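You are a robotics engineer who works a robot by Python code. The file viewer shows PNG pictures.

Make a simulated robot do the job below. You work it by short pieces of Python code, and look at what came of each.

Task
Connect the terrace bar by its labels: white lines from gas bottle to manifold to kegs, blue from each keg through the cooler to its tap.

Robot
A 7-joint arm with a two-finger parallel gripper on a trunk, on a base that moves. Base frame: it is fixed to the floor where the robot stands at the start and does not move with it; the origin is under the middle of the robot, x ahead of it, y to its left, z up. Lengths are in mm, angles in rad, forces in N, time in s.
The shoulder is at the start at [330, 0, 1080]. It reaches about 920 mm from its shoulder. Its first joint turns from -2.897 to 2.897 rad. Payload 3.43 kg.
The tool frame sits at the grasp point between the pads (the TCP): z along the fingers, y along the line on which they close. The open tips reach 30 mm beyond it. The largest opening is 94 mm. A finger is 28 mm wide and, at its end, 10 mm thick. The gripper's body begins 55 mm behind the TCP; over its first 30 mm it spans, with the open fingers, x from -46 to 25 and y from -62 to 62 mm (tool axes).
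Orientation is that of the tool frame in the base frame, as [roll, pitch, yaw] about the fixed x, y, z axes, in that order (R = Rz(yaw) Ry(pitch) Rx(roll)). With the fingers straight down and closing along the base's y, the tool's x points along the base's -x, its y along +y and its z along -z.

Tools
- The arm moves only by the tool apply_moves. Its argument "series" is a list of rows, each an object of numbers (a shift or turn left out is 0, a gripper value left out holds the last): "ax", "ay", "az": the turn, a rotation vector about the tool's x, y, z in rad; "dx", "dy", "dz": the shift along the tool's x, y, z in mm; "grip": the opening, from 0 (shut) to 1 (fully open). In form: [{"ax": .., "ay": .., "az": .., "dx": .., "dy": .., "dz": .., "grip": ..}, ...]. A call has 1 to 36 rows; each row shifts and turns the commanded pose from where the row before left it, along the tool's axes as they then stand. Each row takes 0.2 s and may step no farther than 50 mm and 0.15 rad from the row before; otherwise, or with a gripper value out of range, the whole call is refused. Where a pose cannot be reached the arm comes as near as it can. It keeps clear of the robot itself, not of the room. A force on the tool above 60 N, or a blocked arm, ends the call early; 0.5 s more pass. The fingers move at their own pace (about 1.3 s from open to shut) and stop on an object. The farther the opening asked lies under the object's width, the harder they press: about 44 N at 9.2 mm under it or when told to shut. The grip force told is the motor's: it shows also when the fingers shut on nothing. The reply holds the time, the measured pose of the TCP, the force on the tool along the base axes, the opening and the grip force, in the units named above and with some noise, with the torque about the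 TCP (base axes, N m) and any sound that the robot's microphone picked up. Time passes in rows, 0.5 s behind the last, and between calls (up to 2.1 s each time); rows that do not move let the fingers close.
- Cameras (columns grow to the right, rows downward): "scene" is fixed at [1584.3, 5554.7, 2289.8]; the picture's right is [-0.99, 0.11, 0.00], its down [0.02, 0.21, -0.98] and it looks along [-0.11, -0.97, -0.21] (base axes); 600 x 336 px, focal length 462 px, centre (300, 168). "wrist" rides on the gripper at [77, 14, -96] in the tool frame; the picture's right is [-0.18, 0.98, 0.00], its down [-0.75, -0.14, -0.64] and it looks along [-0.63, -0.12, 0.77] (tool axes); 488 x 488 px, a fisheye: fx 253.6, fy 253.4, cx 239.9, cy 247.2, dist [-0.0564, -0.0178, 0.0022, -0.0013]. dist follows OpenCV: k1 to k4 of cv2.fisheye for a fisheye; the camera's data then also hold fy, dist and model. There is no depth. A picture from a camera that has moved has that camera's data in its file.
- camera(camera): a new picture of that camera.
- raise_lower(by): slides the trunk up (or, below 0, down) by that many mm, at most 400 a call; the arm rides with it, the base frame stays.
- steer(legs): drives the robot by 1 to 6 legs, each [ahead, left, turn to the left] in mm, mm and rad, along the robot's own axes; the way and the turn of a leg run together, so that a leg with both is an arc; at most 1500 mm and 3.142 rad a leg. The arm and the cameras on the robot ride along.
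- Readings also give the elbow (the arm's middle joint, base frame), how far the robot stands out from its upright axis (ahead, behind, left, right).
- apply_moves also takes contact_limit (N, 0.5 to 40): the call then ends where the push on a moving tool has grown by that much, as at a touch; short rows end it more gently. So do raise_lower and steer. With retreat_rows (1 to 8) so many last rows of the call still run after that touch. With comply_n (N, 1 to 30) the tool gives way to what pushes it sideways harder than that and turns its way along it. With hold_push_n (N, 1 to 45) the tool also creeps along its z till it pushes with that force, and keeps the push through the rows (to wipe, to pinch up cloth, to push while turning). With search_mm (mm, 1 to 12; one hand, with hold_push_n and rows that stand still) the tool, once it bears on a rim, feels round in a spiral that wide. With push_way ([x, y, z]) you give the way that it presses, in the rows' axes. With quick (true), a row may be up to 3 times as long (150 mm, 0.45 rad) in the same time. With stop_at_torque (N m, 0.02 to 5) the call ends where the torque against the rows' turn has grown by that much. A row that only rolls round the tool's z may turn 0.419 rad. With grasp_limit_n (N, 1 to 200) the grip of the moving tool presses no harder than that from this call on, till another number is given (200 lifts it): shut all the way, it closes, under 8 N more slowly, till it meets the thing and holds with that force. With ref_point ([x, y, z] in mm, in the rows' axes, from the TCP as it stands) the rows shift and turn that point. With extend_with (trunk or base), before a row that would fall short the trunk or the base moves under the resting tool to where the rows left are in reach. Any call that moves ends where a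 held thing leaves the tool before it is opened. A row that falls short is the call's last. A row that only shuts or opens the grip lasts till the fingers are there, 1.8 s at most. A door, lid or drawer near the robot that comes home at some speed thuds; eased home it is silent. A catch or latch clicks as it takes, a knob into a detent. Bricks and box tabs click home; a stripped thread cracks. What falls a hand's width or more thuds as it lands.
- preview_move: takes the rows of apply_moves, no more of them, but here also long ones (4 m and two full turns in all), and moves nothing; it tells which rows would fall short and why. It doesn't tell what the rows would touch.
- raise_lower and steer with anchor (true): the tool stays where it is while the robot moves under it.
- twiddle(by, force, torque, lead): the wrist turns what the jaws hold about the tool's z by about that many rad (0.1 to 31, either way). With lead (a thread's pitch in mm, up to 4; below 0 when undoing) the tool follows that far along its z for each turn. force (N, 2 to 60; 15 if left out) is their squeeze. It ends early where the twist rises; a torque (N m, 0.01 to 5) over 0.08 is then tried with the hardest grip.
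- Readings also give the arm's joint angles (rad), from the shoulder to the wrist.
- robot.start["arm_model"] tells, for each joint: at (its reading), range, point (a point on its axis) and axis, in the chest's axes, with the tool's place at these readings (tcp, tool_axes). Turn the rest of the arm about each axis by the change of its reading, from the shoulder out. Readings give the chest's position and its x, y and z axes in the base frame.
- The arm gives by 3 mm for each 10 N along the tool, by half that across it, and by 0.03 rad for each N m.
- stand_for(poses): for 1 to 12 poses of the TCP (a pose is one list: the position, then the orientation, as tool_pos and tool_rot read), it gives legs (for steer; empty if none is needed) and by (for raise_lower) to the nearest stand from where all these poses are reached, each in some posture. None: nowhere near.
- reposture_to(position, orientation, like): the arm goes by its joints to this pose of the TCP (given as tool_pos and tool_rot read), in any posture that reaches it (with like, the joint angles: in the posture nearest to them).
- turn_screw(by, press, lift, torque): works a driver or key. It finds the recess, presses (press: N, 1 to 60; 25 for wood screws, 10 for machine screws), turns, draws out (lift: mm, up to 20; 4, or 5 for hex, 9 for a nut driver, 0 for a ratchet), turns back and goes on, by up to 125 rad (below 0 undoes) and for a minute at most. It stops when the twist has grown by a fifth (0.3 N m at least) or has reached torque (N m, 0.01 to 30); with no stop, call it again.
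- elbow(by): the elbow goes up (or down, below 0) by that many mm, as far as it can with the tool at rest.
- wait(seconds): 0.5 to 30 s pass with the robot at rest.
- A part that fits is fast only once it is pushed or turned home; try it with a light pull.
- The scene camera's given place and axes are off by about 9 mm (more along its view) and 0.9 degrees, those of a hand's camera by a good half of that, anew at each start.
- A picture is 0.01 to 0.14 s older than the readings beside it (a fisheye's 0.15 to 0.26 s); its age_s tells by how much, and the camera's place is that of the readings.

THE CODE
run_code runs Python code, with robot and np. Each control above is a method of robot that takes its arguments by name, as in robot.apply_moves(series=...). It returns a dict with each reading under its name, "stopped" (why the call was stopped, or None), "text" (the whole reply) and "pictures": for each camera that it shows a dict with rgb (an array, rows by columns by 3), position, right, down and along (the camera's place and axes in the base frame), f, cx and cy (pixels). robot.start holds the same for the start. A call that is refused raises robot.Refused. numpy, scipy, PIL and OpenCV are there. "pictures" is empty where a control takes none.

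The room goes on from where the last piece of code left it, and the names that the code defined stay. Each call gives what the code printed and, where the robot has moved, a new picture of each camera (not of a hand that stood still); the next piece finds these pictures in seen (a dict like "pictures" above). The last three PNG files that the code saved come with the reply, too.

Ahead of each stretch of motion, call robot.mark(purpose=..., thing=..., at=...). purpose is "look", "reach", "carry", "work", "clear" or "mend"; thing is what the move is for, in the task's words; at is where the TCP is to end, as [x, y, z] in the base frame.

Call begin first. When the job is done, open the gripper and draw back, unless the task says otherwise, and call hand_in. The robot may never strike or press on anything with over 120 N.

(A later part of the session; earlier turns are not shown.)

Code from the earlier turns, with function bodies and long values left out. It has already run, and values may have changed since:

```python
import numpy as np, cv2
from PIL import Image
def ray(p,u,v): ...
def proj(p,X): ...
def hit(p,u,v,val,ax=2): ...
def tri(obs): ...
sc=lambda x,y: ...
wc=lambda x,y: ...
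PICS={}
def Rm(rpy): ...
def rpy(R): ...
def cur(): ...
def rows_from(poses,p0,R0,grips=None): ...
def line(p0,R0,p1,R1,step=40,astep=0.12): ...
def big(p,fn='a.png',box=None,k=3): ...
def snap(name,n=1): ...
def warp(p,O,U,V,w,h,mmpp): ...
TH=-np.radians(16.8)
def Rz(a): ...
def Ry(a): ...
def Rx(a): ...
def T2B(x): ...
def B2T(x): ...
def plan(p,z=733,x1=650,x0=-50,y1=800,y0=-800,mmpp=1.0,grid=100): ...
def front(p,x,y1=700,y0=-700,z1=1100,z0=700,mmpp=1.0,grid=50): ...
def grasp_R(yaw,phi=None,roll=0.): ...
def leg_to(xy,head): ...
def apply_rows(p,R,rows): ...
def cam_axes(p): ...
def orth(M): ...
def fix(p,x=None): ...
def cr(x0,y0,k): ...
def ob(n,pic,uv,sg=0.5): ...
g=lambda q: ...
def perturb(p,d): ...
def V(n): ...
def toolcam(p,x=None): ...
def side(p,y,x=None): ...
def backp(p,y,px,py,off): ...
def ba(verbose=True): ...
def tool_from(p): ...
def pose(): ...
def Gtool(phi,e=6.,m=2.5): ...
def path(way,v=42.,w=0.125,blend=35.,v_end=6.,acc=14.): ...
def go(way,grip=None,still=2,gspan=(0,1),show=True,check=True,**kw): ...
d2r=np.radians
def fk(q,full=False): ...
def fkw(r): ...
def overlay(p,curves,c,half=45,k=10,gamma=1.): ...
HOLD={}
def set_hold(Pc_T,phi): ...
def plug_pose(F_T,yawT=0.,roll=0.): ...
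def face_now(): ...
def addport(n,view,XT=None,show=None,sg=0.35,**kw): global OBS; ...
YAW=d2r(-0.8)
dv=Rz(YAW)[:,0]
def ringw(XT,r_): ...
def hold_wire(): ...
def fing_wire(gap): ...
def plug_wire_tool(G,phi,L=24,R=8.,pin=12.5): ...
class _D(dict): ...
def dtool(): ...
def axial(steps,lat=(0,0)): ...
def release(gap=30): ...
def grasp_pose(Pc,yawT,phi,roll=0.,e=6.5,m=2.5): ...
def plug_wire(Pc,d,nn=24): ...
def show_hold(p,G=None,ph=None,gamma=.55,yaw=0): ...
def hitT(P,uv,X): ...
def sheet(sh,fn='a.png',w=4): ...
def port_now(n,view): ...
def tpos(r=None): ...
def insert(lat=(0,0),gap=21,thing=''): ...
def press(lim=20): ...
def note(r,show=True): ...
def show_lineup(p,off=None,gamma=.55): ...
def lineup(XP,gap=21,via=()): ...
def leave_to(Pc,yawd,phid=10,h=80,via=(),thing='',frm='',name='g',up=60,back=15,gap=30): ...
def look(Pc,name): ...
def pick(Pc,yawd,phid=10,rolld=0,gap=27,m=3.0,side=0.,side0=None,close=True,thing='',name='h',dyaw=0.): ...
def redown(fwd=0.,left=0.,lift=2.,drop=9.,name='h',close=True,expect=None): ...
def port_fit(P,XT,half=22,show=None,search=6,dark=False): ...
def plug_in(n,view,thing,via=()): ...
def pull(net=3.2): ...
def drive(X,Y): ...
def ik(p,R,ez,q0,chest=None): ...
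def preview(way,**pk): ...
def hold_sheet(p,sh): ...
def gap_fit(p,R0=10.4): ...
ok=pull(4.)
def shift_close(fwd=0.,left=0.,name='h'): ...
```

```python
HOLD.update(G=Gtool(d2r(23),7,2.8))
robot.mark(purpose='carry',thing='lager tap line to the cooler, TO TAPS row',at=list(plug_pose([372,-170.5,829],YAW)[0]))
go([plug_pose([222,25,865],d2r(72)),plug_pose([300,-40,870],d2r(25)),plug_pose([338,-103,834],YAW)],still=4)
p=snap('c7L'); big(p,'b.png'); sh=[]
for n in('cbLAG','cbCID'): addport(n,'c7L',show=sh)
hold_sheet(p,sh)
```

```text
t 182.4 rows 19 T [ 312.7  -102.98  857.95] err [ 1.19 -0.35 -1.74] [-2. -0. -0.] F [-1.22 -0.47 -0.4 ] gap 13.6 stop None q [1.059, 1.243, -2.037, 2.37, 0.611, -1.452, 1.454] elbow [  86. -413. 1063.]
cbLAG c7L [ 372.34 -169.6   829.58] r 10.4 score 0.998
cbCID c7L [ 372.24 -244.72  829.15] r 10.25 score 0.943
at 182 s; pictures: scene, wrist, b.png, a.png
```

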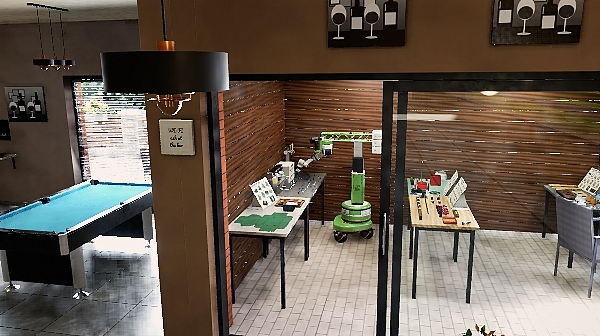

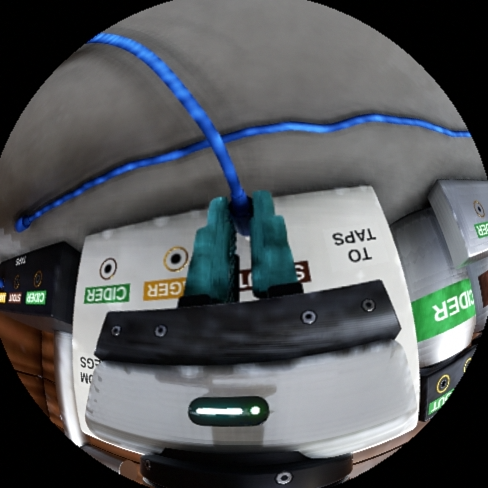

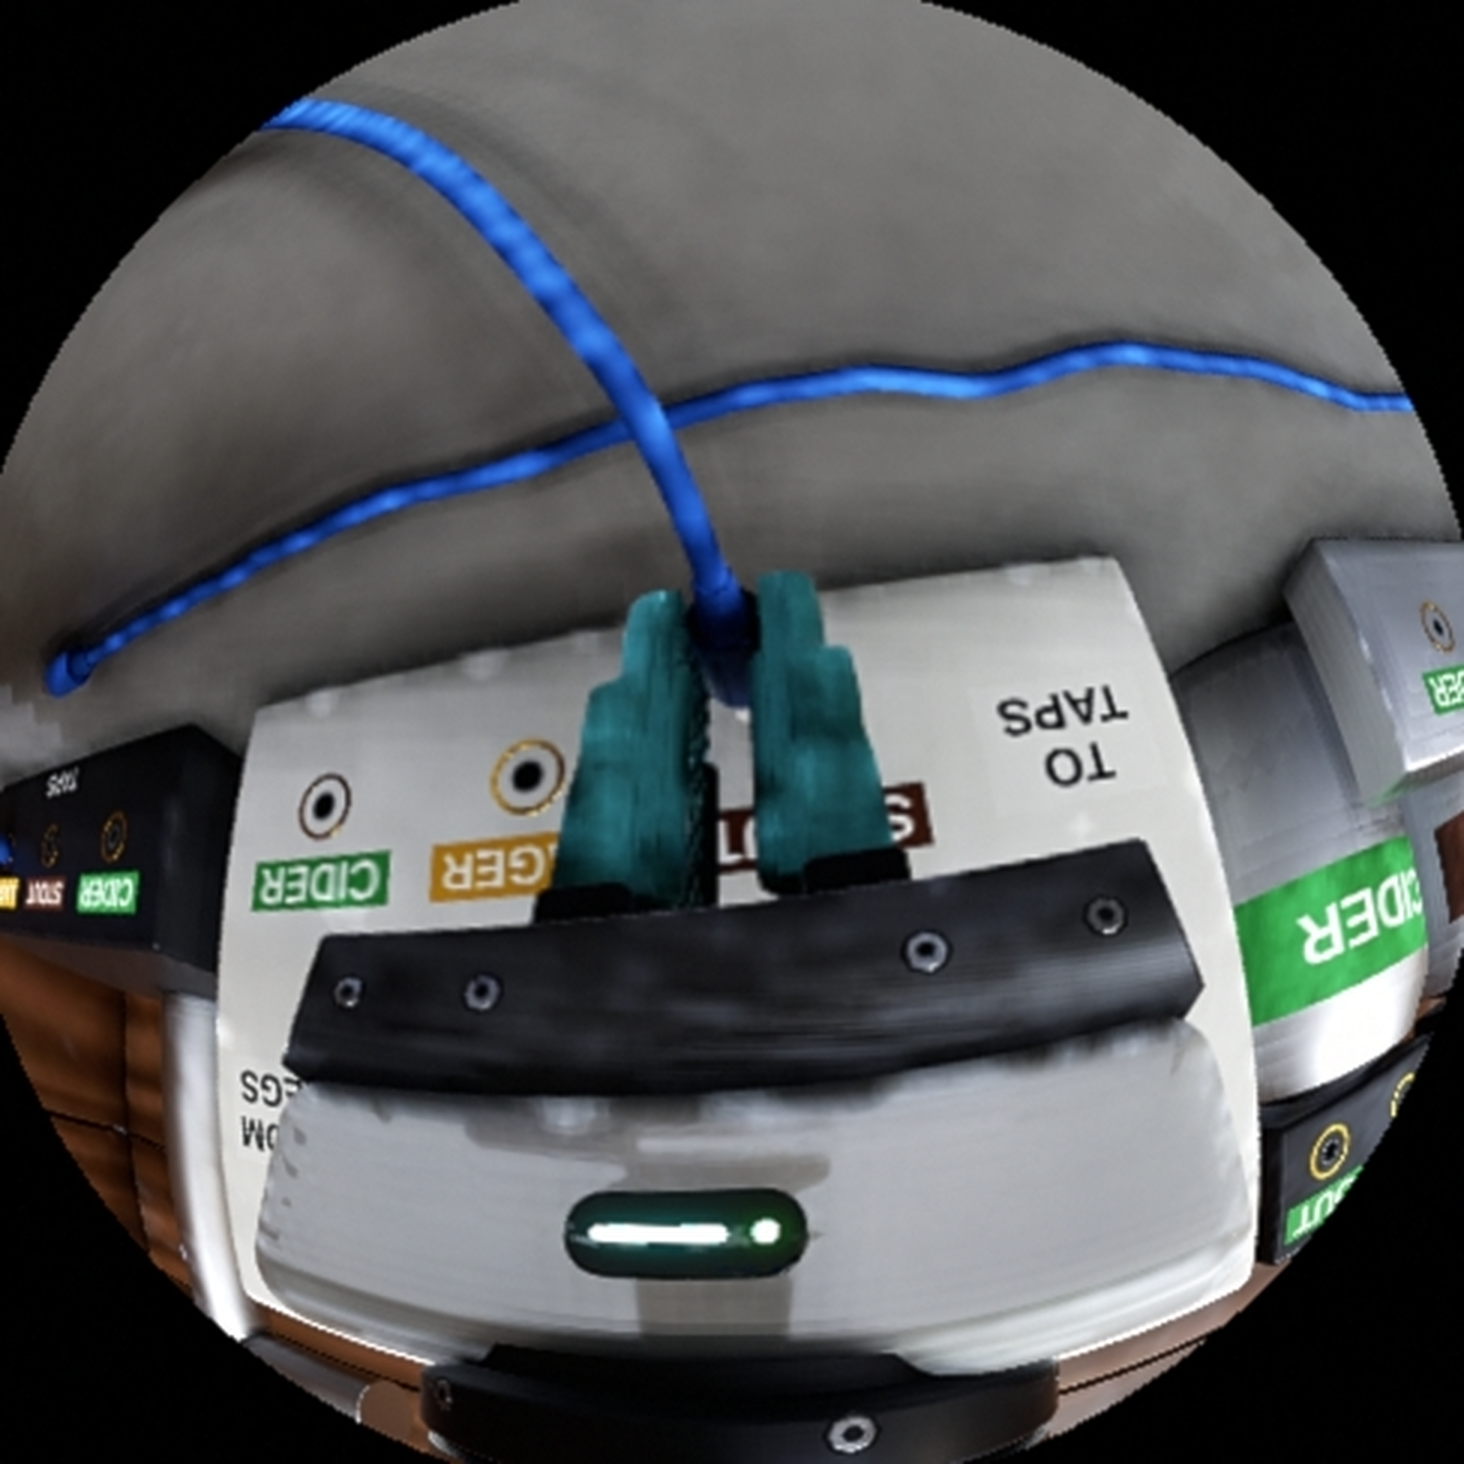

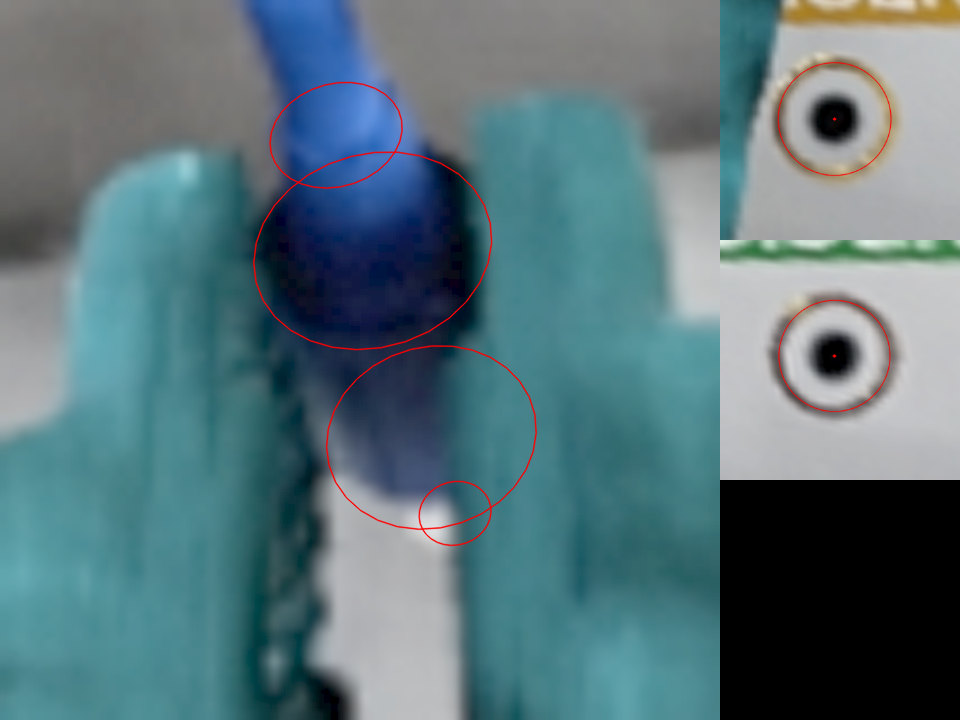

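```python
x,DV,PT=ba(False)
HOLD.update(G=Gtool(d2r(23),6.3,2.8),phi=d2r(25))
XP=port_now('cbLAG','c7L'); print(XP); off=lineup(XP,gap=22)
Image.fromarray(show_hold(PICS['i'])).save('b.png')
```

```text
cost 73.7 x [-0.0101, -0.0097, 0.0068, -0.3707, -1.5145, -6.2603] zp [789.28  13.47  29.2 ] fing [ 1.1  0.5  0.5 -1.   0.8 -0.5  1.2  0.3 -1.3  0.6 -1.4 -1.1]
[ 372.46 -169.7   829.62]
t 184.1 rows 8 T [ 322.31 -171.89  859.21] err [-0.76 -2.88  2.63] [5. 2. 0.] F [-0.47  0.17 -1.2 ] gap 13.5 stop None q [1.229, 1.299, -2.059, 2.347, 0.611, -1.304, 1.319] elbow [  39. -445. 1080.]
offset left,up [4.5  3.75]
at 184 s; pictures: scene, wrist, a.png, b.png
```

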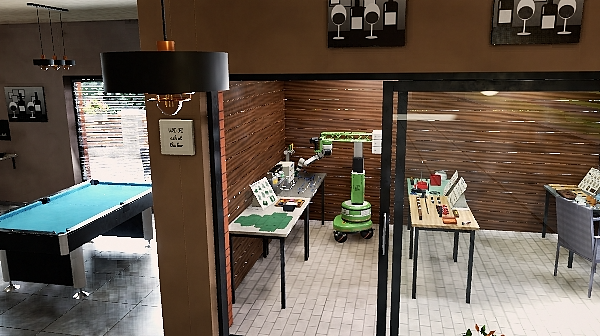

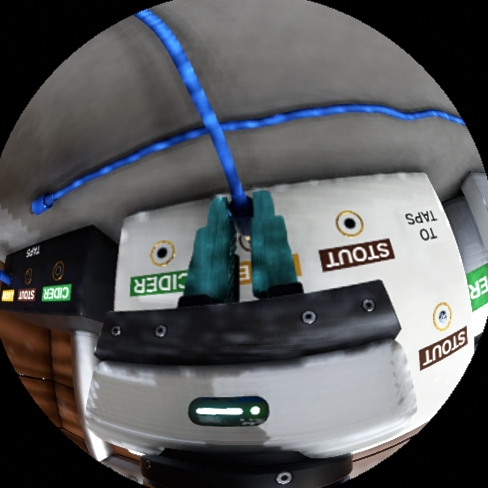

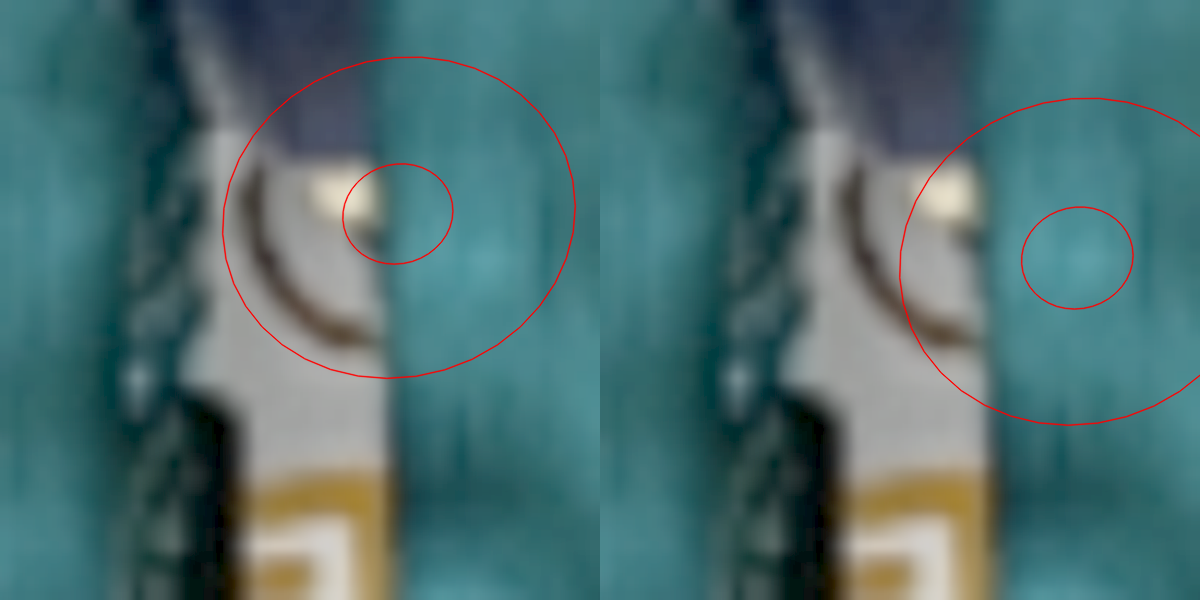

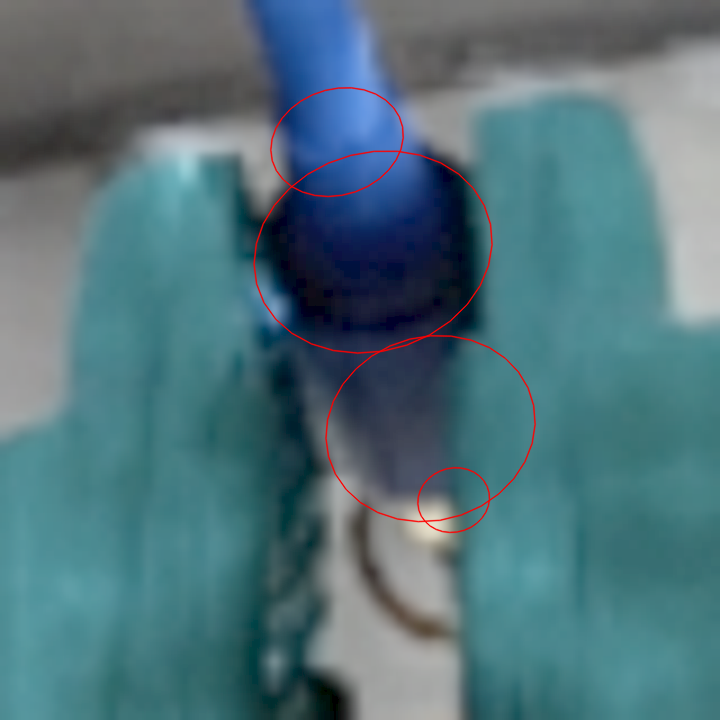

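```python
def nb_offset(n,nbs,name,dark=False):
    "offset (left, up) of port n from where it should be, by its neighbours in this picture"
    PICS[name]=PICS['i']; ds=[]
    for k in nbs:
        X=addport(k,name,dark=dark); ds.append(X-B2T(PT[k]))
    X=B2T(PT[n])+np.mean(ds,0); p_,R_=tool_from(PICS[name]); e=R_.T@(T2B(X)-p_)-HOLD['port_tool']
    u=np.array([-np.sin(HOLD['phi']),0,-np.cos(HOLD['phi'])]); print('by neighbours: left',e[1].round(2),'up',(e@u).round(2),'farther',(e@dtool()).round(2)); return np.array([e[1],e@u])
nb=nb_offset('cbLAG',['cbSTO','cbCID'],'i7L')
def insert(lat=(0,0),gap=21,thing='',blue=False):
    p0,R0=pose(); a=tpos(); HOLD['a']=a
    robot.mark(purpose='work',thing=thing,at=list(p0+R0@dtool()*gap))
    rows=axial([2.5,2.5,2.5,2.5,2,2,2]+([1.5] if blue else []),lat)
    r=note(robot.apply_moves(series=rows,contact_limit=17 if blue else 9)); adv=(tpos()-a)@dv; print('advance',round(adv,1))
    if r['stopped'] and adv<gap-11.5: print('MISS?'); return False
    return press(35 if blue else 20,4. if blue else 3.2)
def press(lim=20,net=3.2):
    r=note(robot.apply_moves(series=axial([1.6]*(16 if lim>25 else 11)),contact_limit=lim)); print('advance',(tpos()-HOLD['a']).round(1))
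    if 'snap' not in r['text']: print('NO SNAP'); Image.fromarray(show_hold(snap('k'))).save('b.png'); return False
    return pull(net)
```

```text
cbSTO i7L [373.34 -96.42 830.49] r 10.35 score 0.973
cbCID i7L [ 372.22 -246.03  830.24] r 10.45 score 0.923
by neighbours: left 1.39 up -1.38 farther 0.64
at 184 s; pictures: none, as the robot has not moved
```

```python
ok=insert((1.2,-1.5),gap=22,thing='lager tap line into the cooler',blue=True); print(ok)
```

```text
t 186.1 T [ 337.87 -169.69  855.4 ] F [-3.25 -3.07 -2.5 ] gap 13.5 44.1 []
advance 16.5
t 189.3 T [ 345.18 -170.72  857.  ] F [-5.43 -1.74  1.8 ] gap 13.5 43.9 ['heard: snap', 'stopped in row 14']
advance [23.8  0.1 -1.4]
t 191.2 T [ 344.67 -170.77  856.6 ] F [-1.15 -0.35  1.2 ] gap 13.5 43.9 ['stopped in row 7:']
pull 8.0 moved -0.5
True
at 191 s; pictures: scene, wrist, b.png
```

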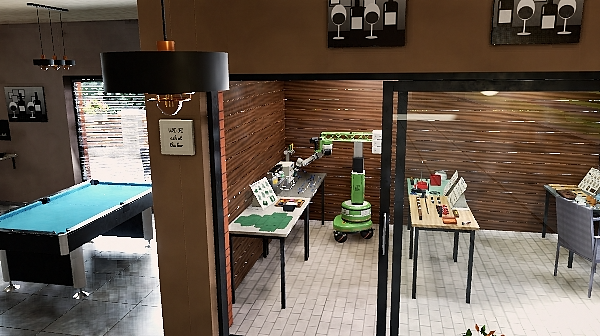

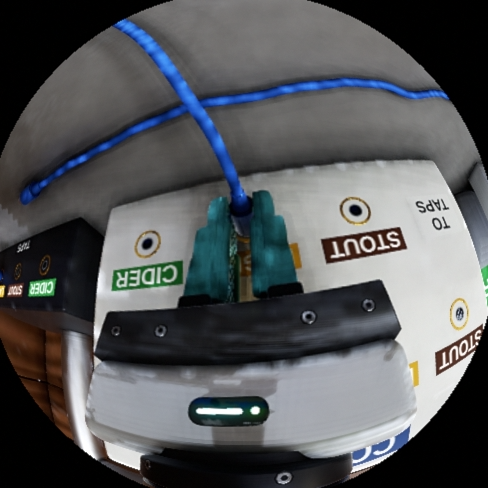

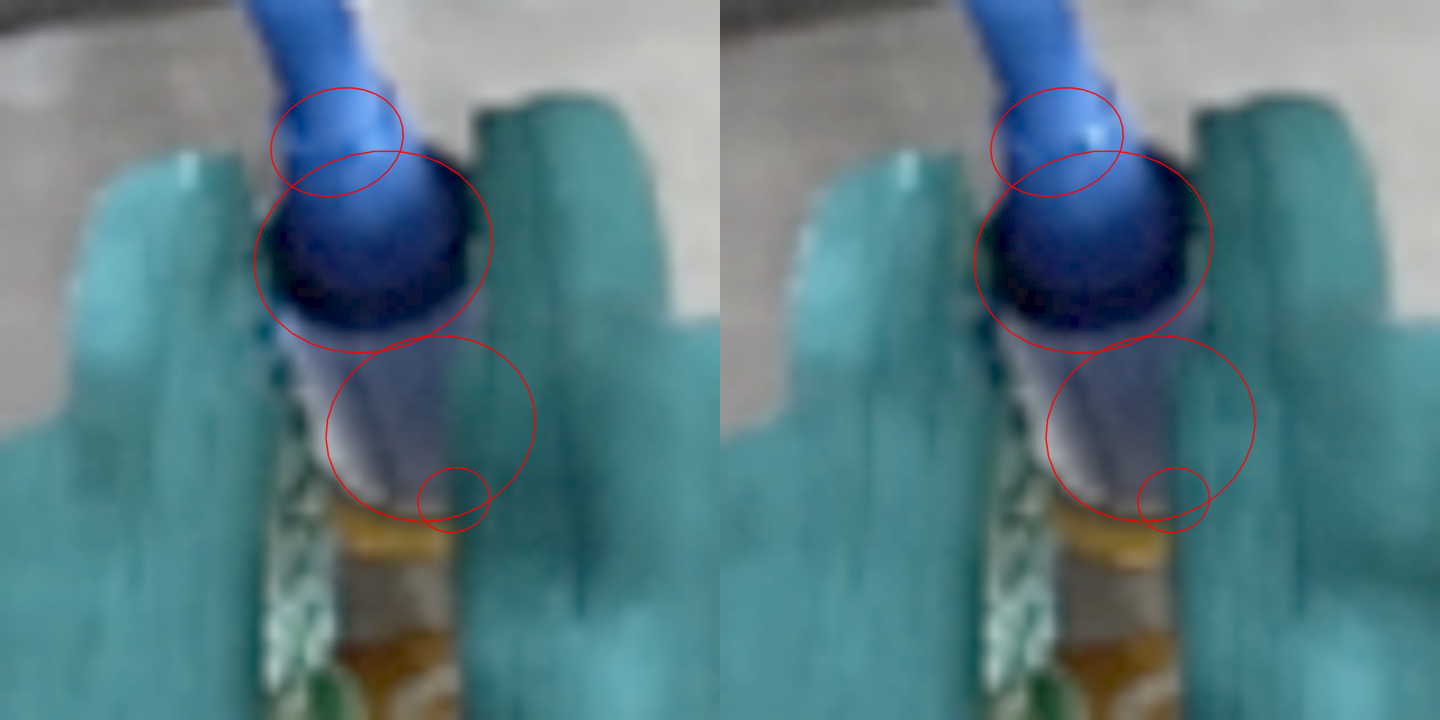

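```python
leave_to([306,-360],-87,phid=10,h=75,back=30,thing='blue line for the stout tap, right plug',frm='plug in the cooler, LAGER to taps',name='g9R')
Image.fromarray(plan(fix(PICS['g9R']),z=785,x1=400,x0=0,y1=-100,y0=-650,mmpp=0.4,grid=50)).save('c.png')
```

```text
t 196.2 rows 21 T [ 306.44 -338.67  884.91] err [ 1.56 -0.17 -2.26] [ 3. -2.  1.] F [-0.56  0.46  0.9 ] gap 29.6 stop None q [1.36, 1.269, -1.735, 2.112, 1.098, -1.7, 2.278] elbow [  -4. -463. 1084.]
at 196 s; pictures: scene, wrist, a.png, b.png, c.png
```

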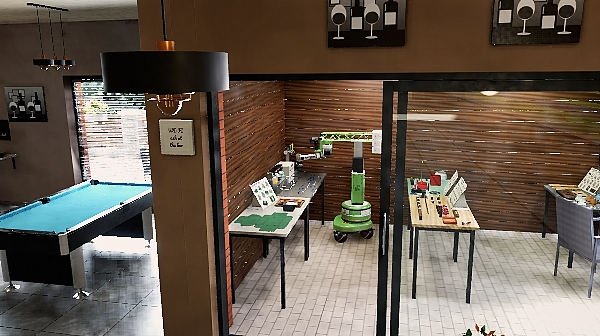

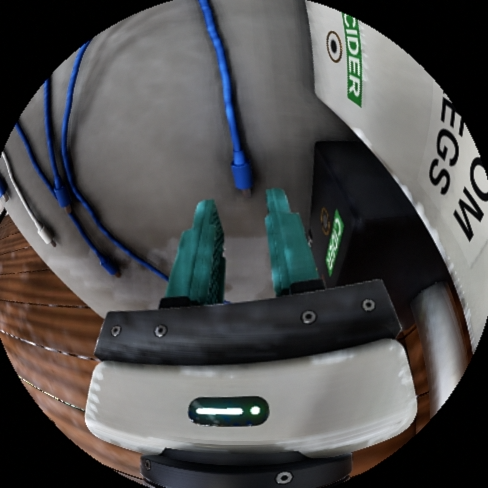

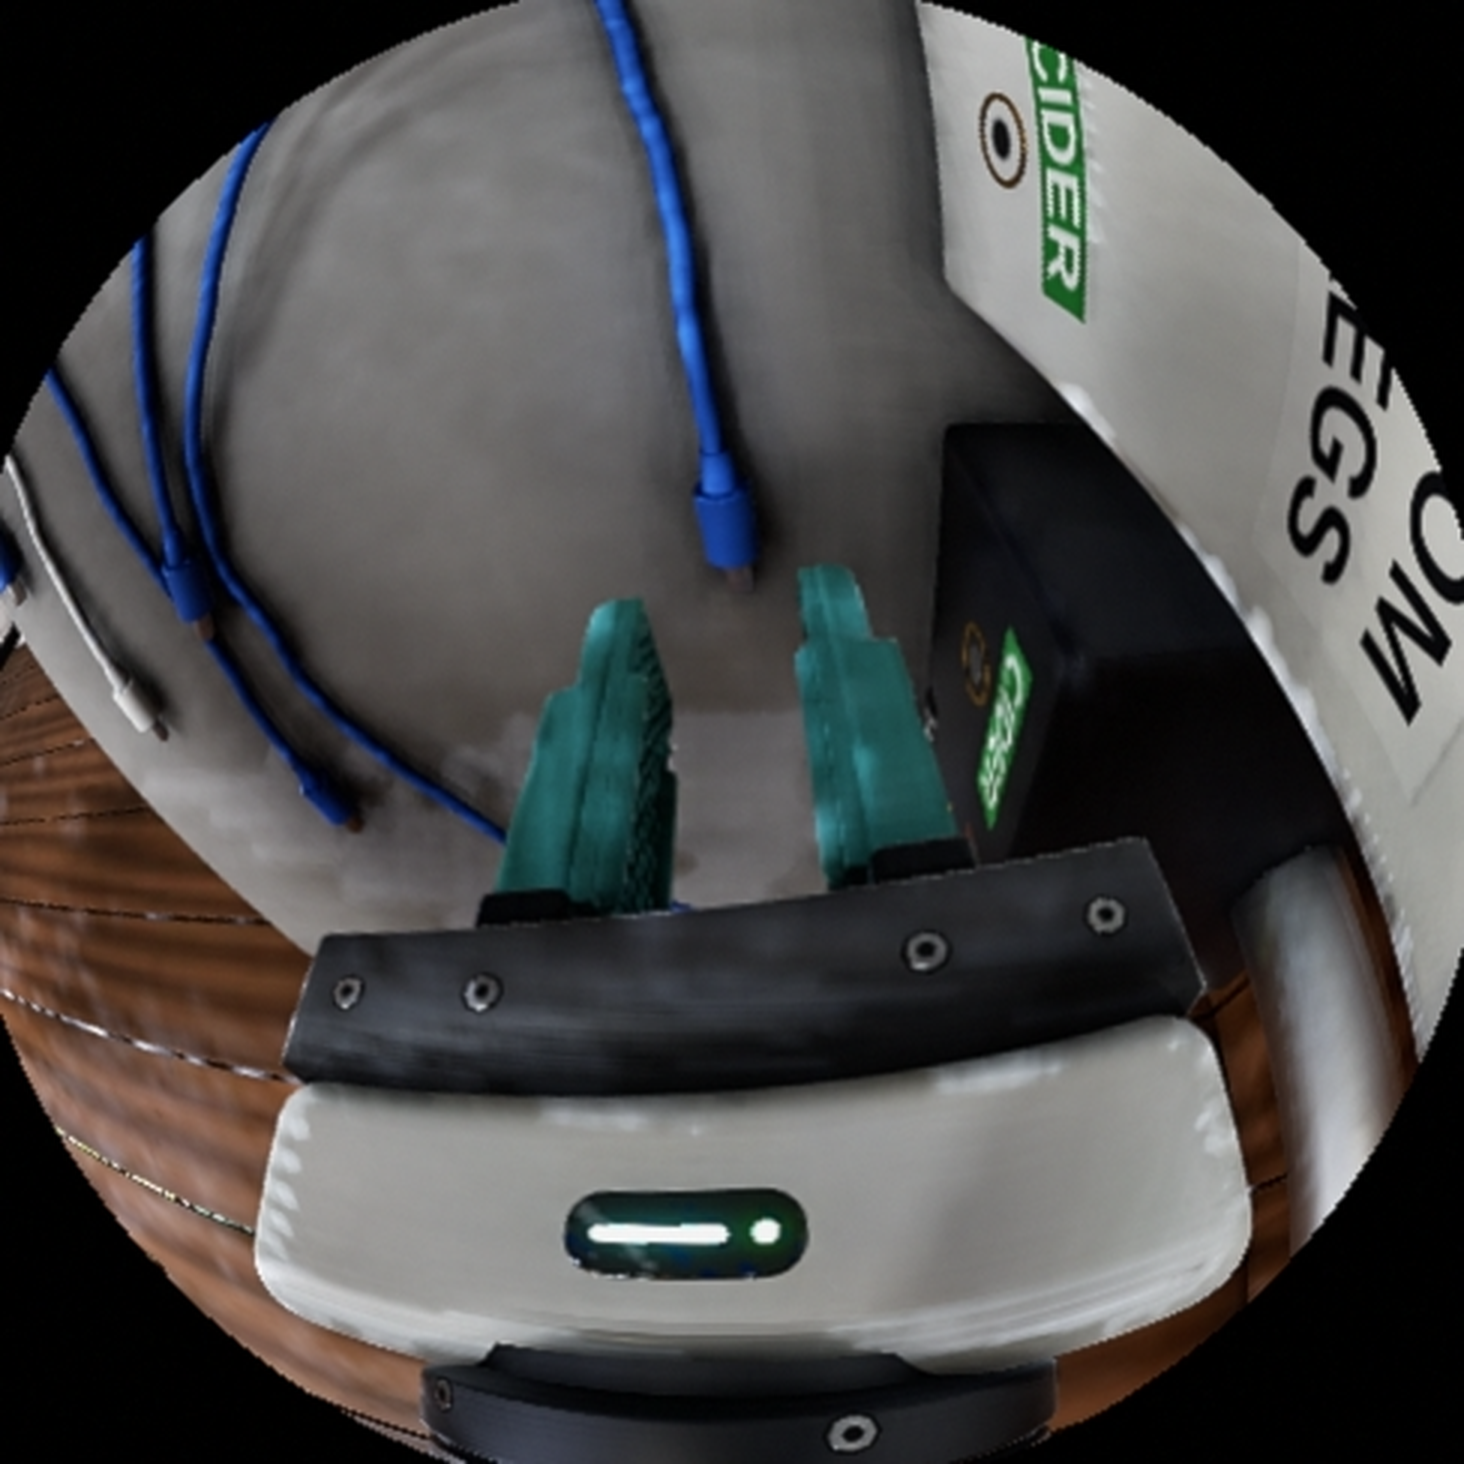

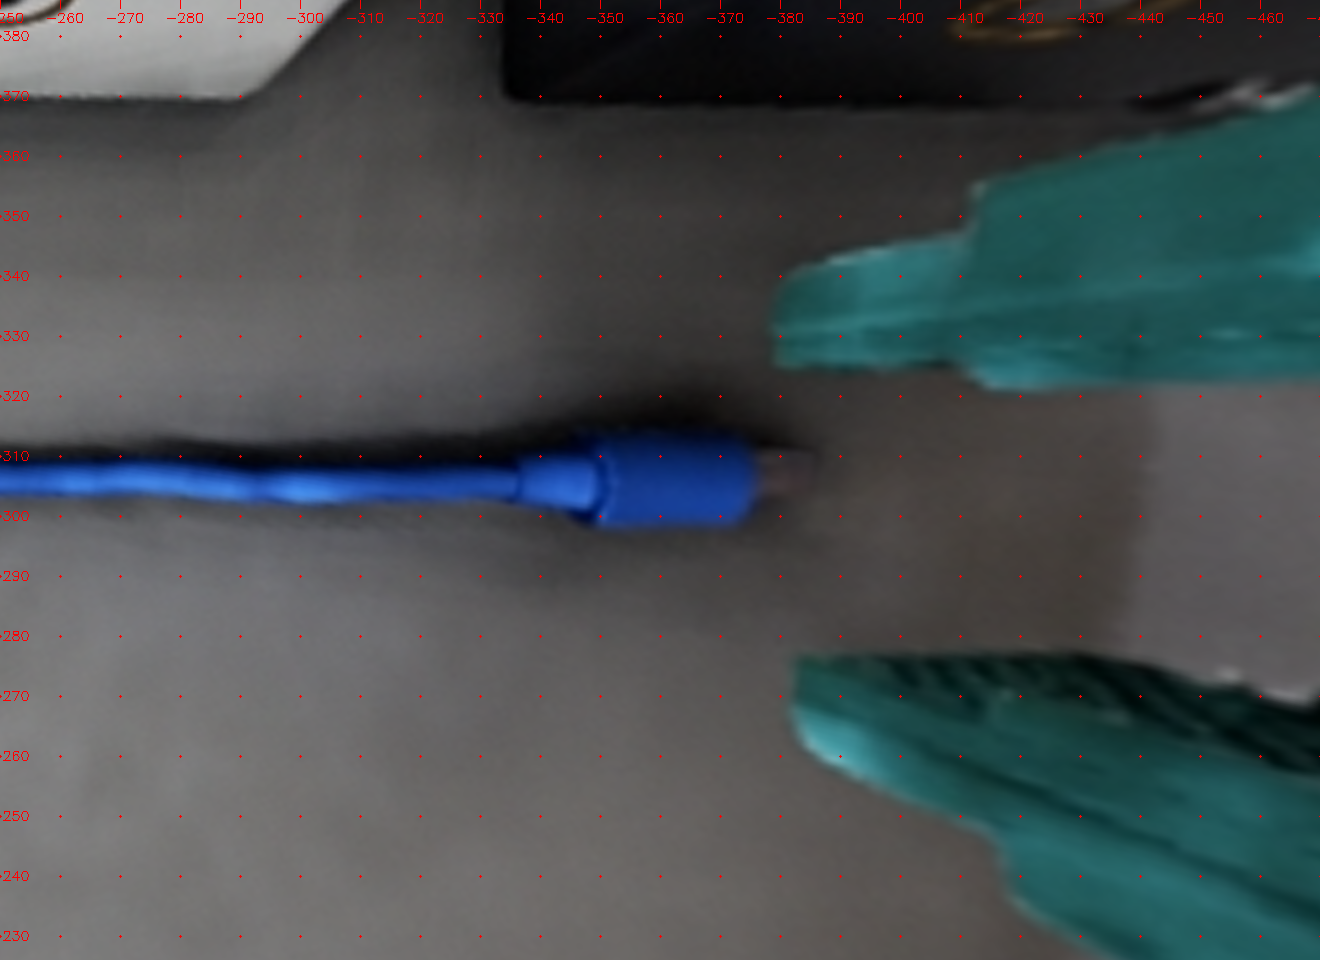

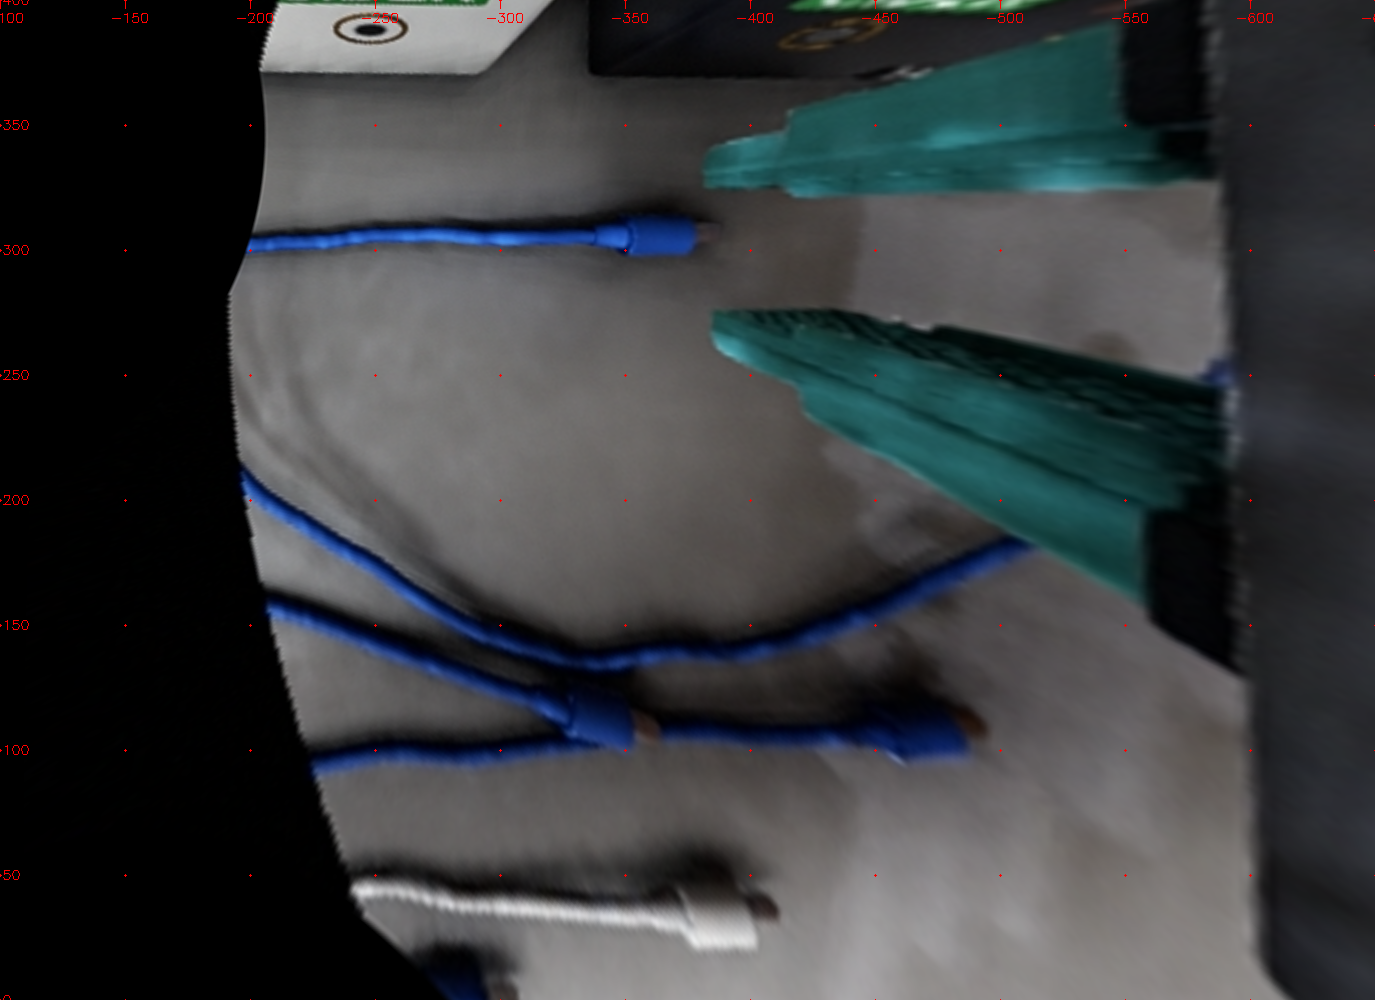

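```python
addport('cbCID','g9R',sg=0.5)
pick([306.3,-359.7],-88,gap=28,m=5,thing='blue line for the stout tap, right plug',name='h9R')
```

```text
cbCID g9R [ 372.22 -246.21  825.35] r 10.6 score 0.872
  >> ['stopped in row 13']
touch True off plan [ 0.91 -0.81 -0.45] F [-0.26 -0.18  2.2 ]
t 202.1 T [ 305.75 -349.44  811.  ] F [1.63 0.49 0.2 ] gap 14.2 43.8 []
at 202 s; pictures: scene, wrist, a.png
```

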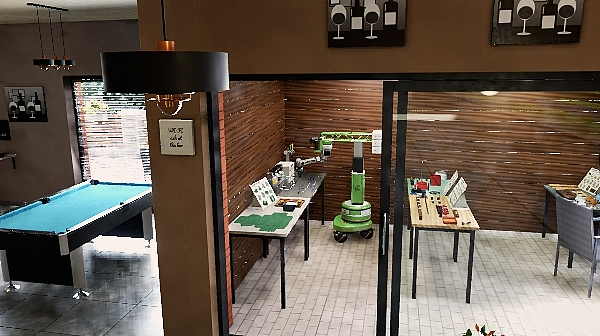

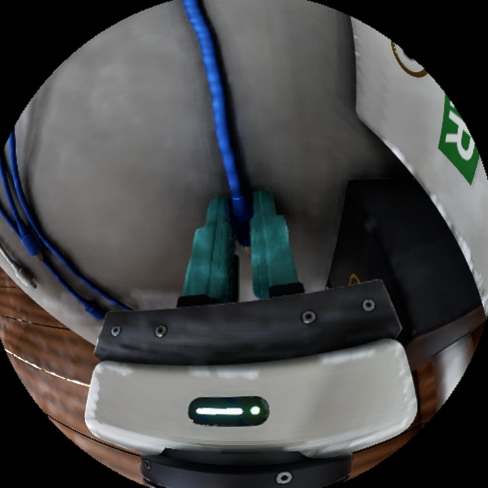

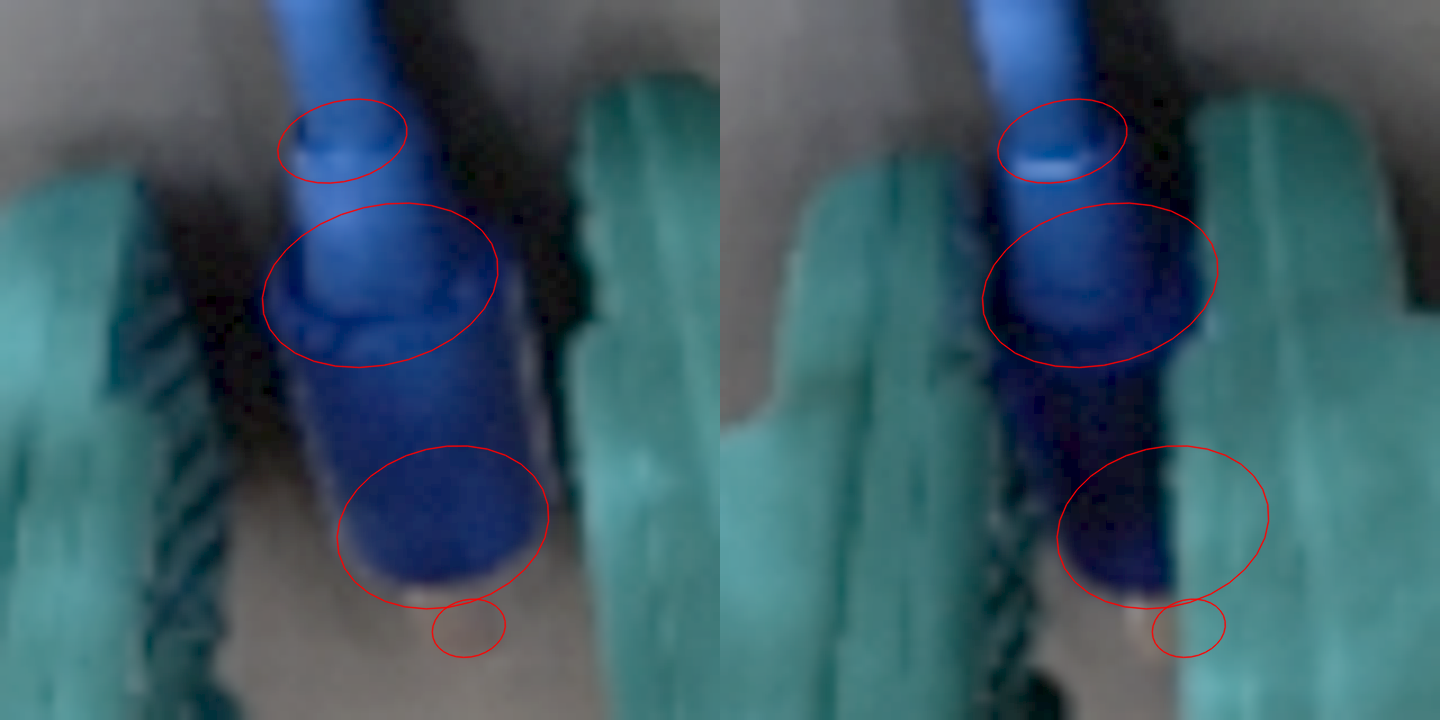

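```python
HOLD.update(G=Gtool(d2r(10),7,4.6))
robot.mark(purpose='carry',thing='blue line to the STOUT tap',at=list(plug_pose([370.5,-466,828],YAW)[0]))
go([plug_pose([315,-385,830],d2r(-62)),plug_pose([342,-398,832],YAW)],still=4,blend=20)
p=snap('c9R'); big(p,'b.png'); sh=[]
addport('tSTO','c9R',show=sh,dark=True); addport('cbCID','c9R',show=sh)
hold_sheet(p,sh); x,DV,PT=ba(False)
```

```text
t 206.0 rows 19 T [ 318.89 -397.89  855.56] err [-0.5  -0.21 -1.24] [-5. -1. -9.] F [ 0.02 -0.41  0.1 ] gap 14.2 stop None q [1.466, 1.447, -1.906, 1.998, 1.201, -1.18, 0.639] elbow [ -40. -486. 1141.]
tSTO c9R [ 369.68 -466.33  828.13] r 10.42 score 0.81
cbCID c9R [ 372.22 -245.55  827.87] r 10.35 score 0.936
cost 75.0 x [-0.0101, -0.0099, 0.0071, -0.3277, -1.445, -6.4943] zp [789.4   13.49  29.13] fing [ 1.1  0.6  0.5 -1.   0.9 -0.5  1.2  0.3 -1.4  0.6 -1.6 -1.1]
at 206 s; pictures: scene, wrist, b.png, a.png
```

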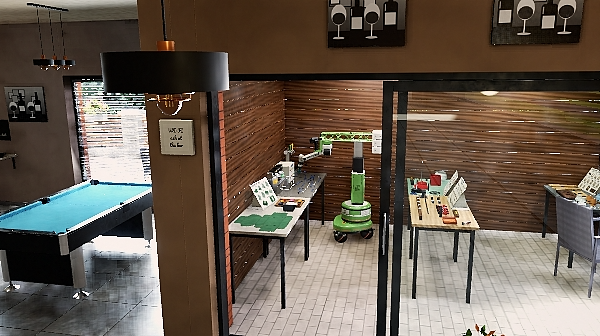

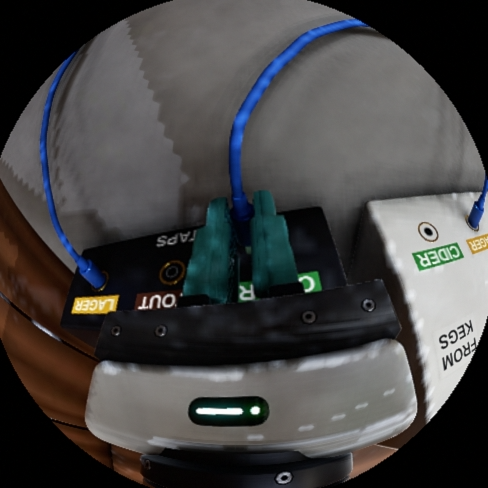

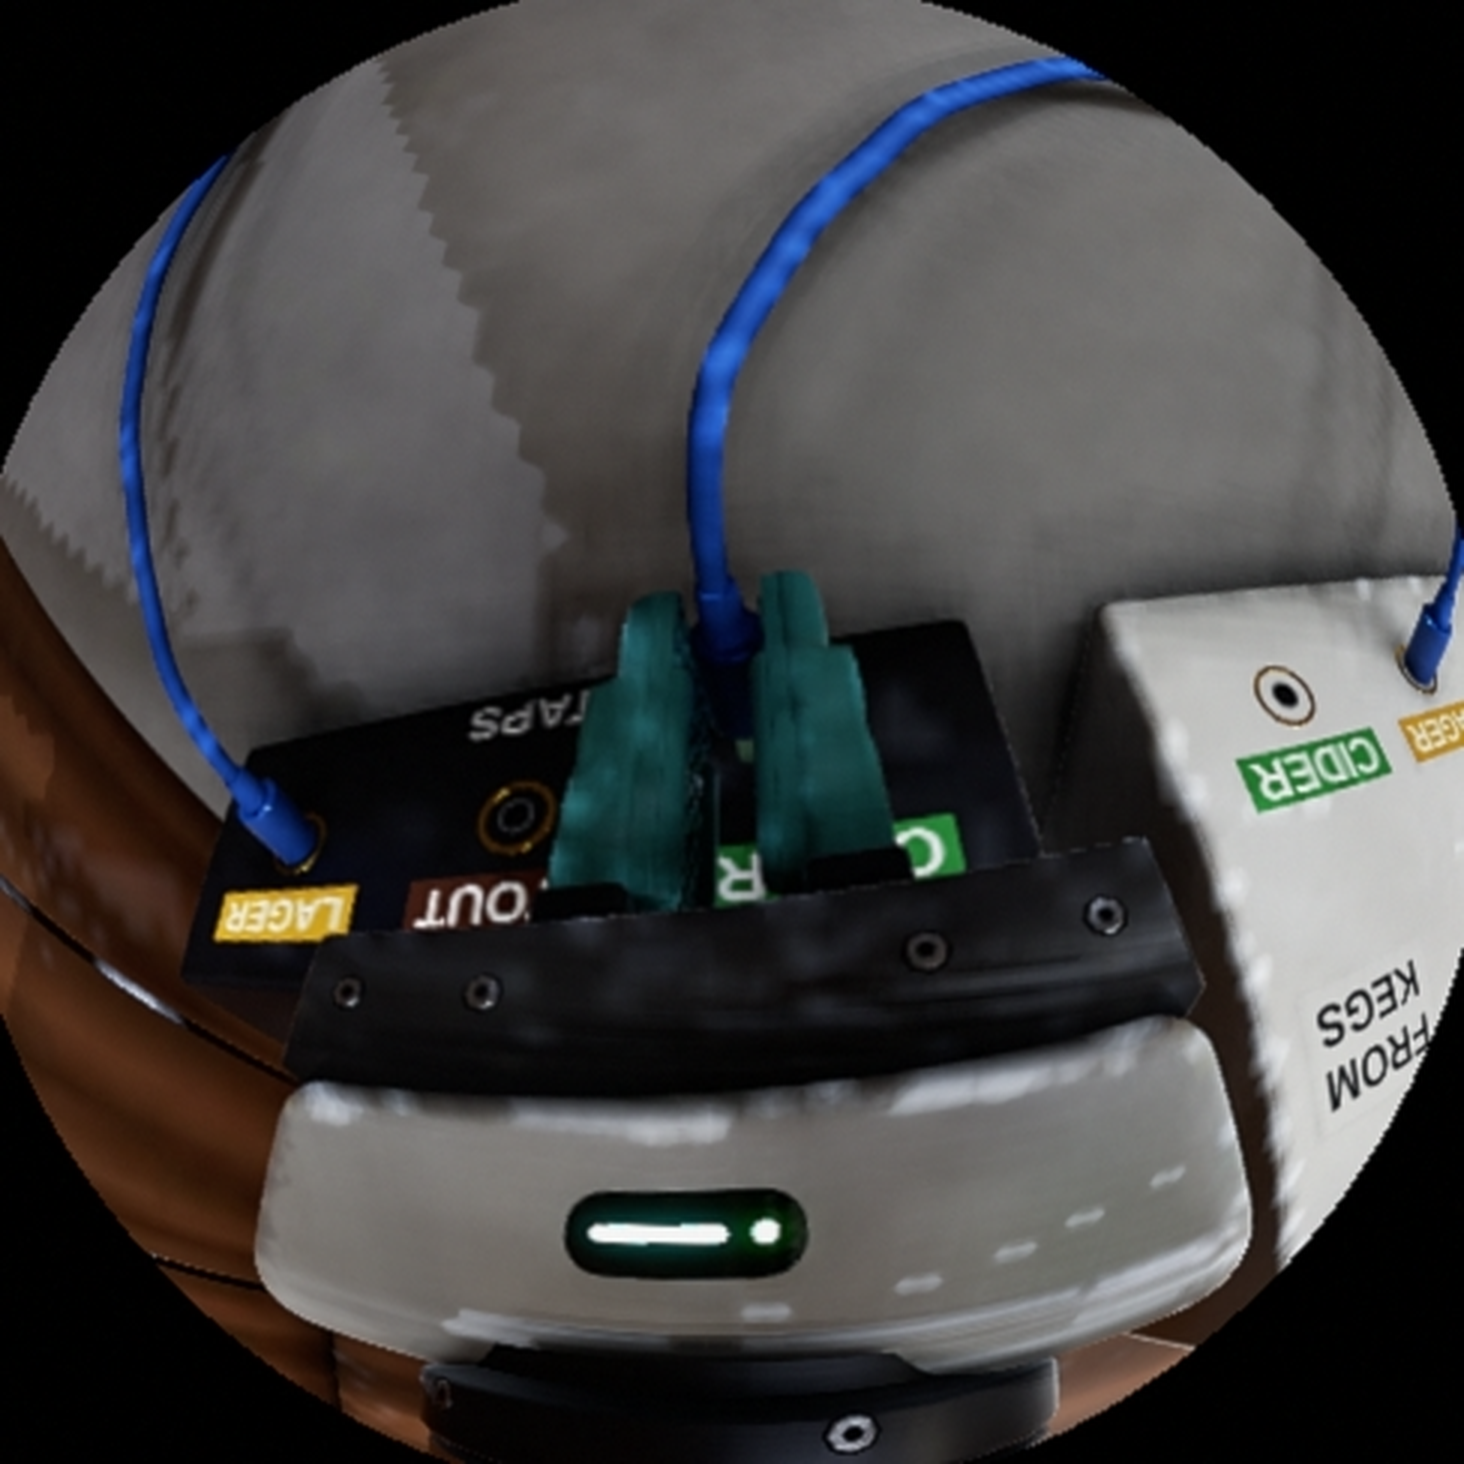

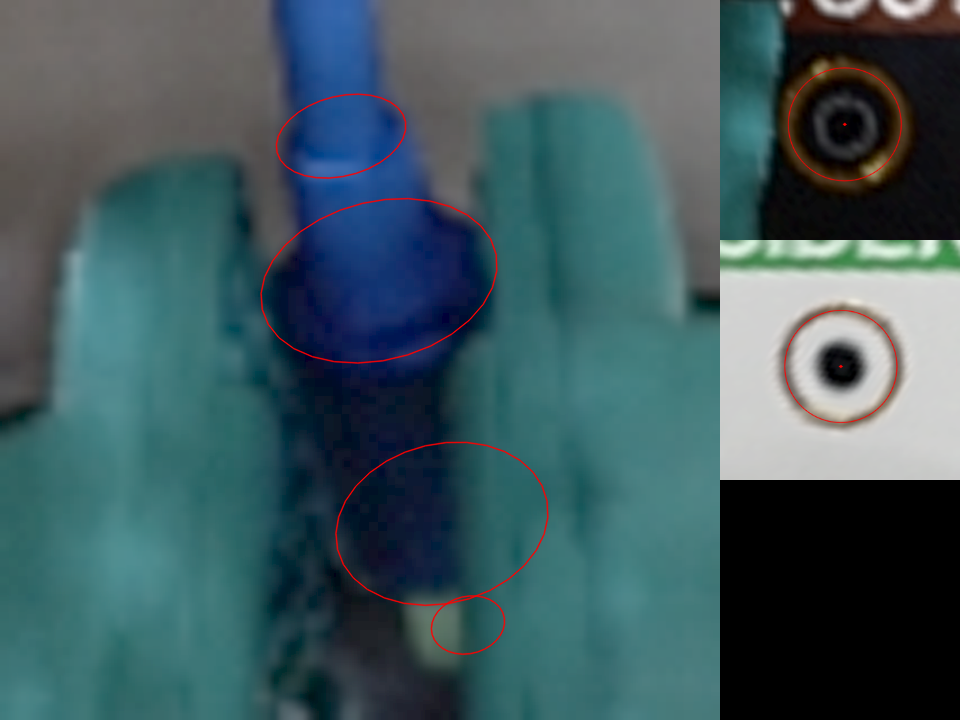

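```python
def plug_in(n,view,thing,nbs=(),dark=False,blue=True,via=(),gap=22,auto=True):
    XP=port_now(n,view); print(XP); off=lineup(XP,gap=gap,via=via)
    if nbs:
        nb=nb_offset(n,nbs,'i_'+n,dark=dark)
        use=(off+nb)/2 if np.abs(off-nb).max()<1.6 else nb
        if np.abs(off-nb).max()>=1.6 and dark: print('disagree'); return False
    else: use=off
    print('use',use)
    if np.abs(use).max()>3.3 or not auto: return False
    ok=insert(tuple(0.8*use),gap=gap,thing=thing,blue=blue); print('OK' if ok else 'NOT OK'); return ok
ok=plug_in('tSTO','c9R','blue line into the STOUT tap',['tCID'],dark=True)
```

```text
[ 368.95 -465.97  828.72]
t 207.8 rows 8 T [ 323.43 -466.16  856.95] err [-0.92 -0.81  1.93] [ 0. -2.  3.] F [-0.15  0.16 -0.8 ] gap 14.2 stop None q [1.484, 1.466, -1.88, 1.822, 1.316, -1.138, 0.412] elbow [ -44. -487. 1149.]
offset left,up [1.75 0.  ]
tCID i_tSTO [ 370.45 -384.97  829.45] r 10.45 score 0.819
by neighbours: left 1.38 up -1.0 farther 1.16
use [ 1.57 -0.5 ]
t 210.0 T [ 339.55 -464.17  852.8 ] F [-3.22 -3.17 -5.6 ] gap 14.2 44.1 []
advance 15.5
t 213.2 T [ 349.21 -466.06  855.3 ] F [-3.32 -1.11  1.  ] gap 14.2 44.5 ['heard: snap', 'stopped in row 13']
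advance [25.2  1.  -0.9]
t 214.9 T [ 348.93 -465.83  855.1 ] F [-0.15 -2.97  0.2 ] gap 14.2 43.9 ['stopped in row 6:']
pull 7.3 moved -0.3
OK
at 215 s; pictures: scene, wrist, a.png, b.png
```

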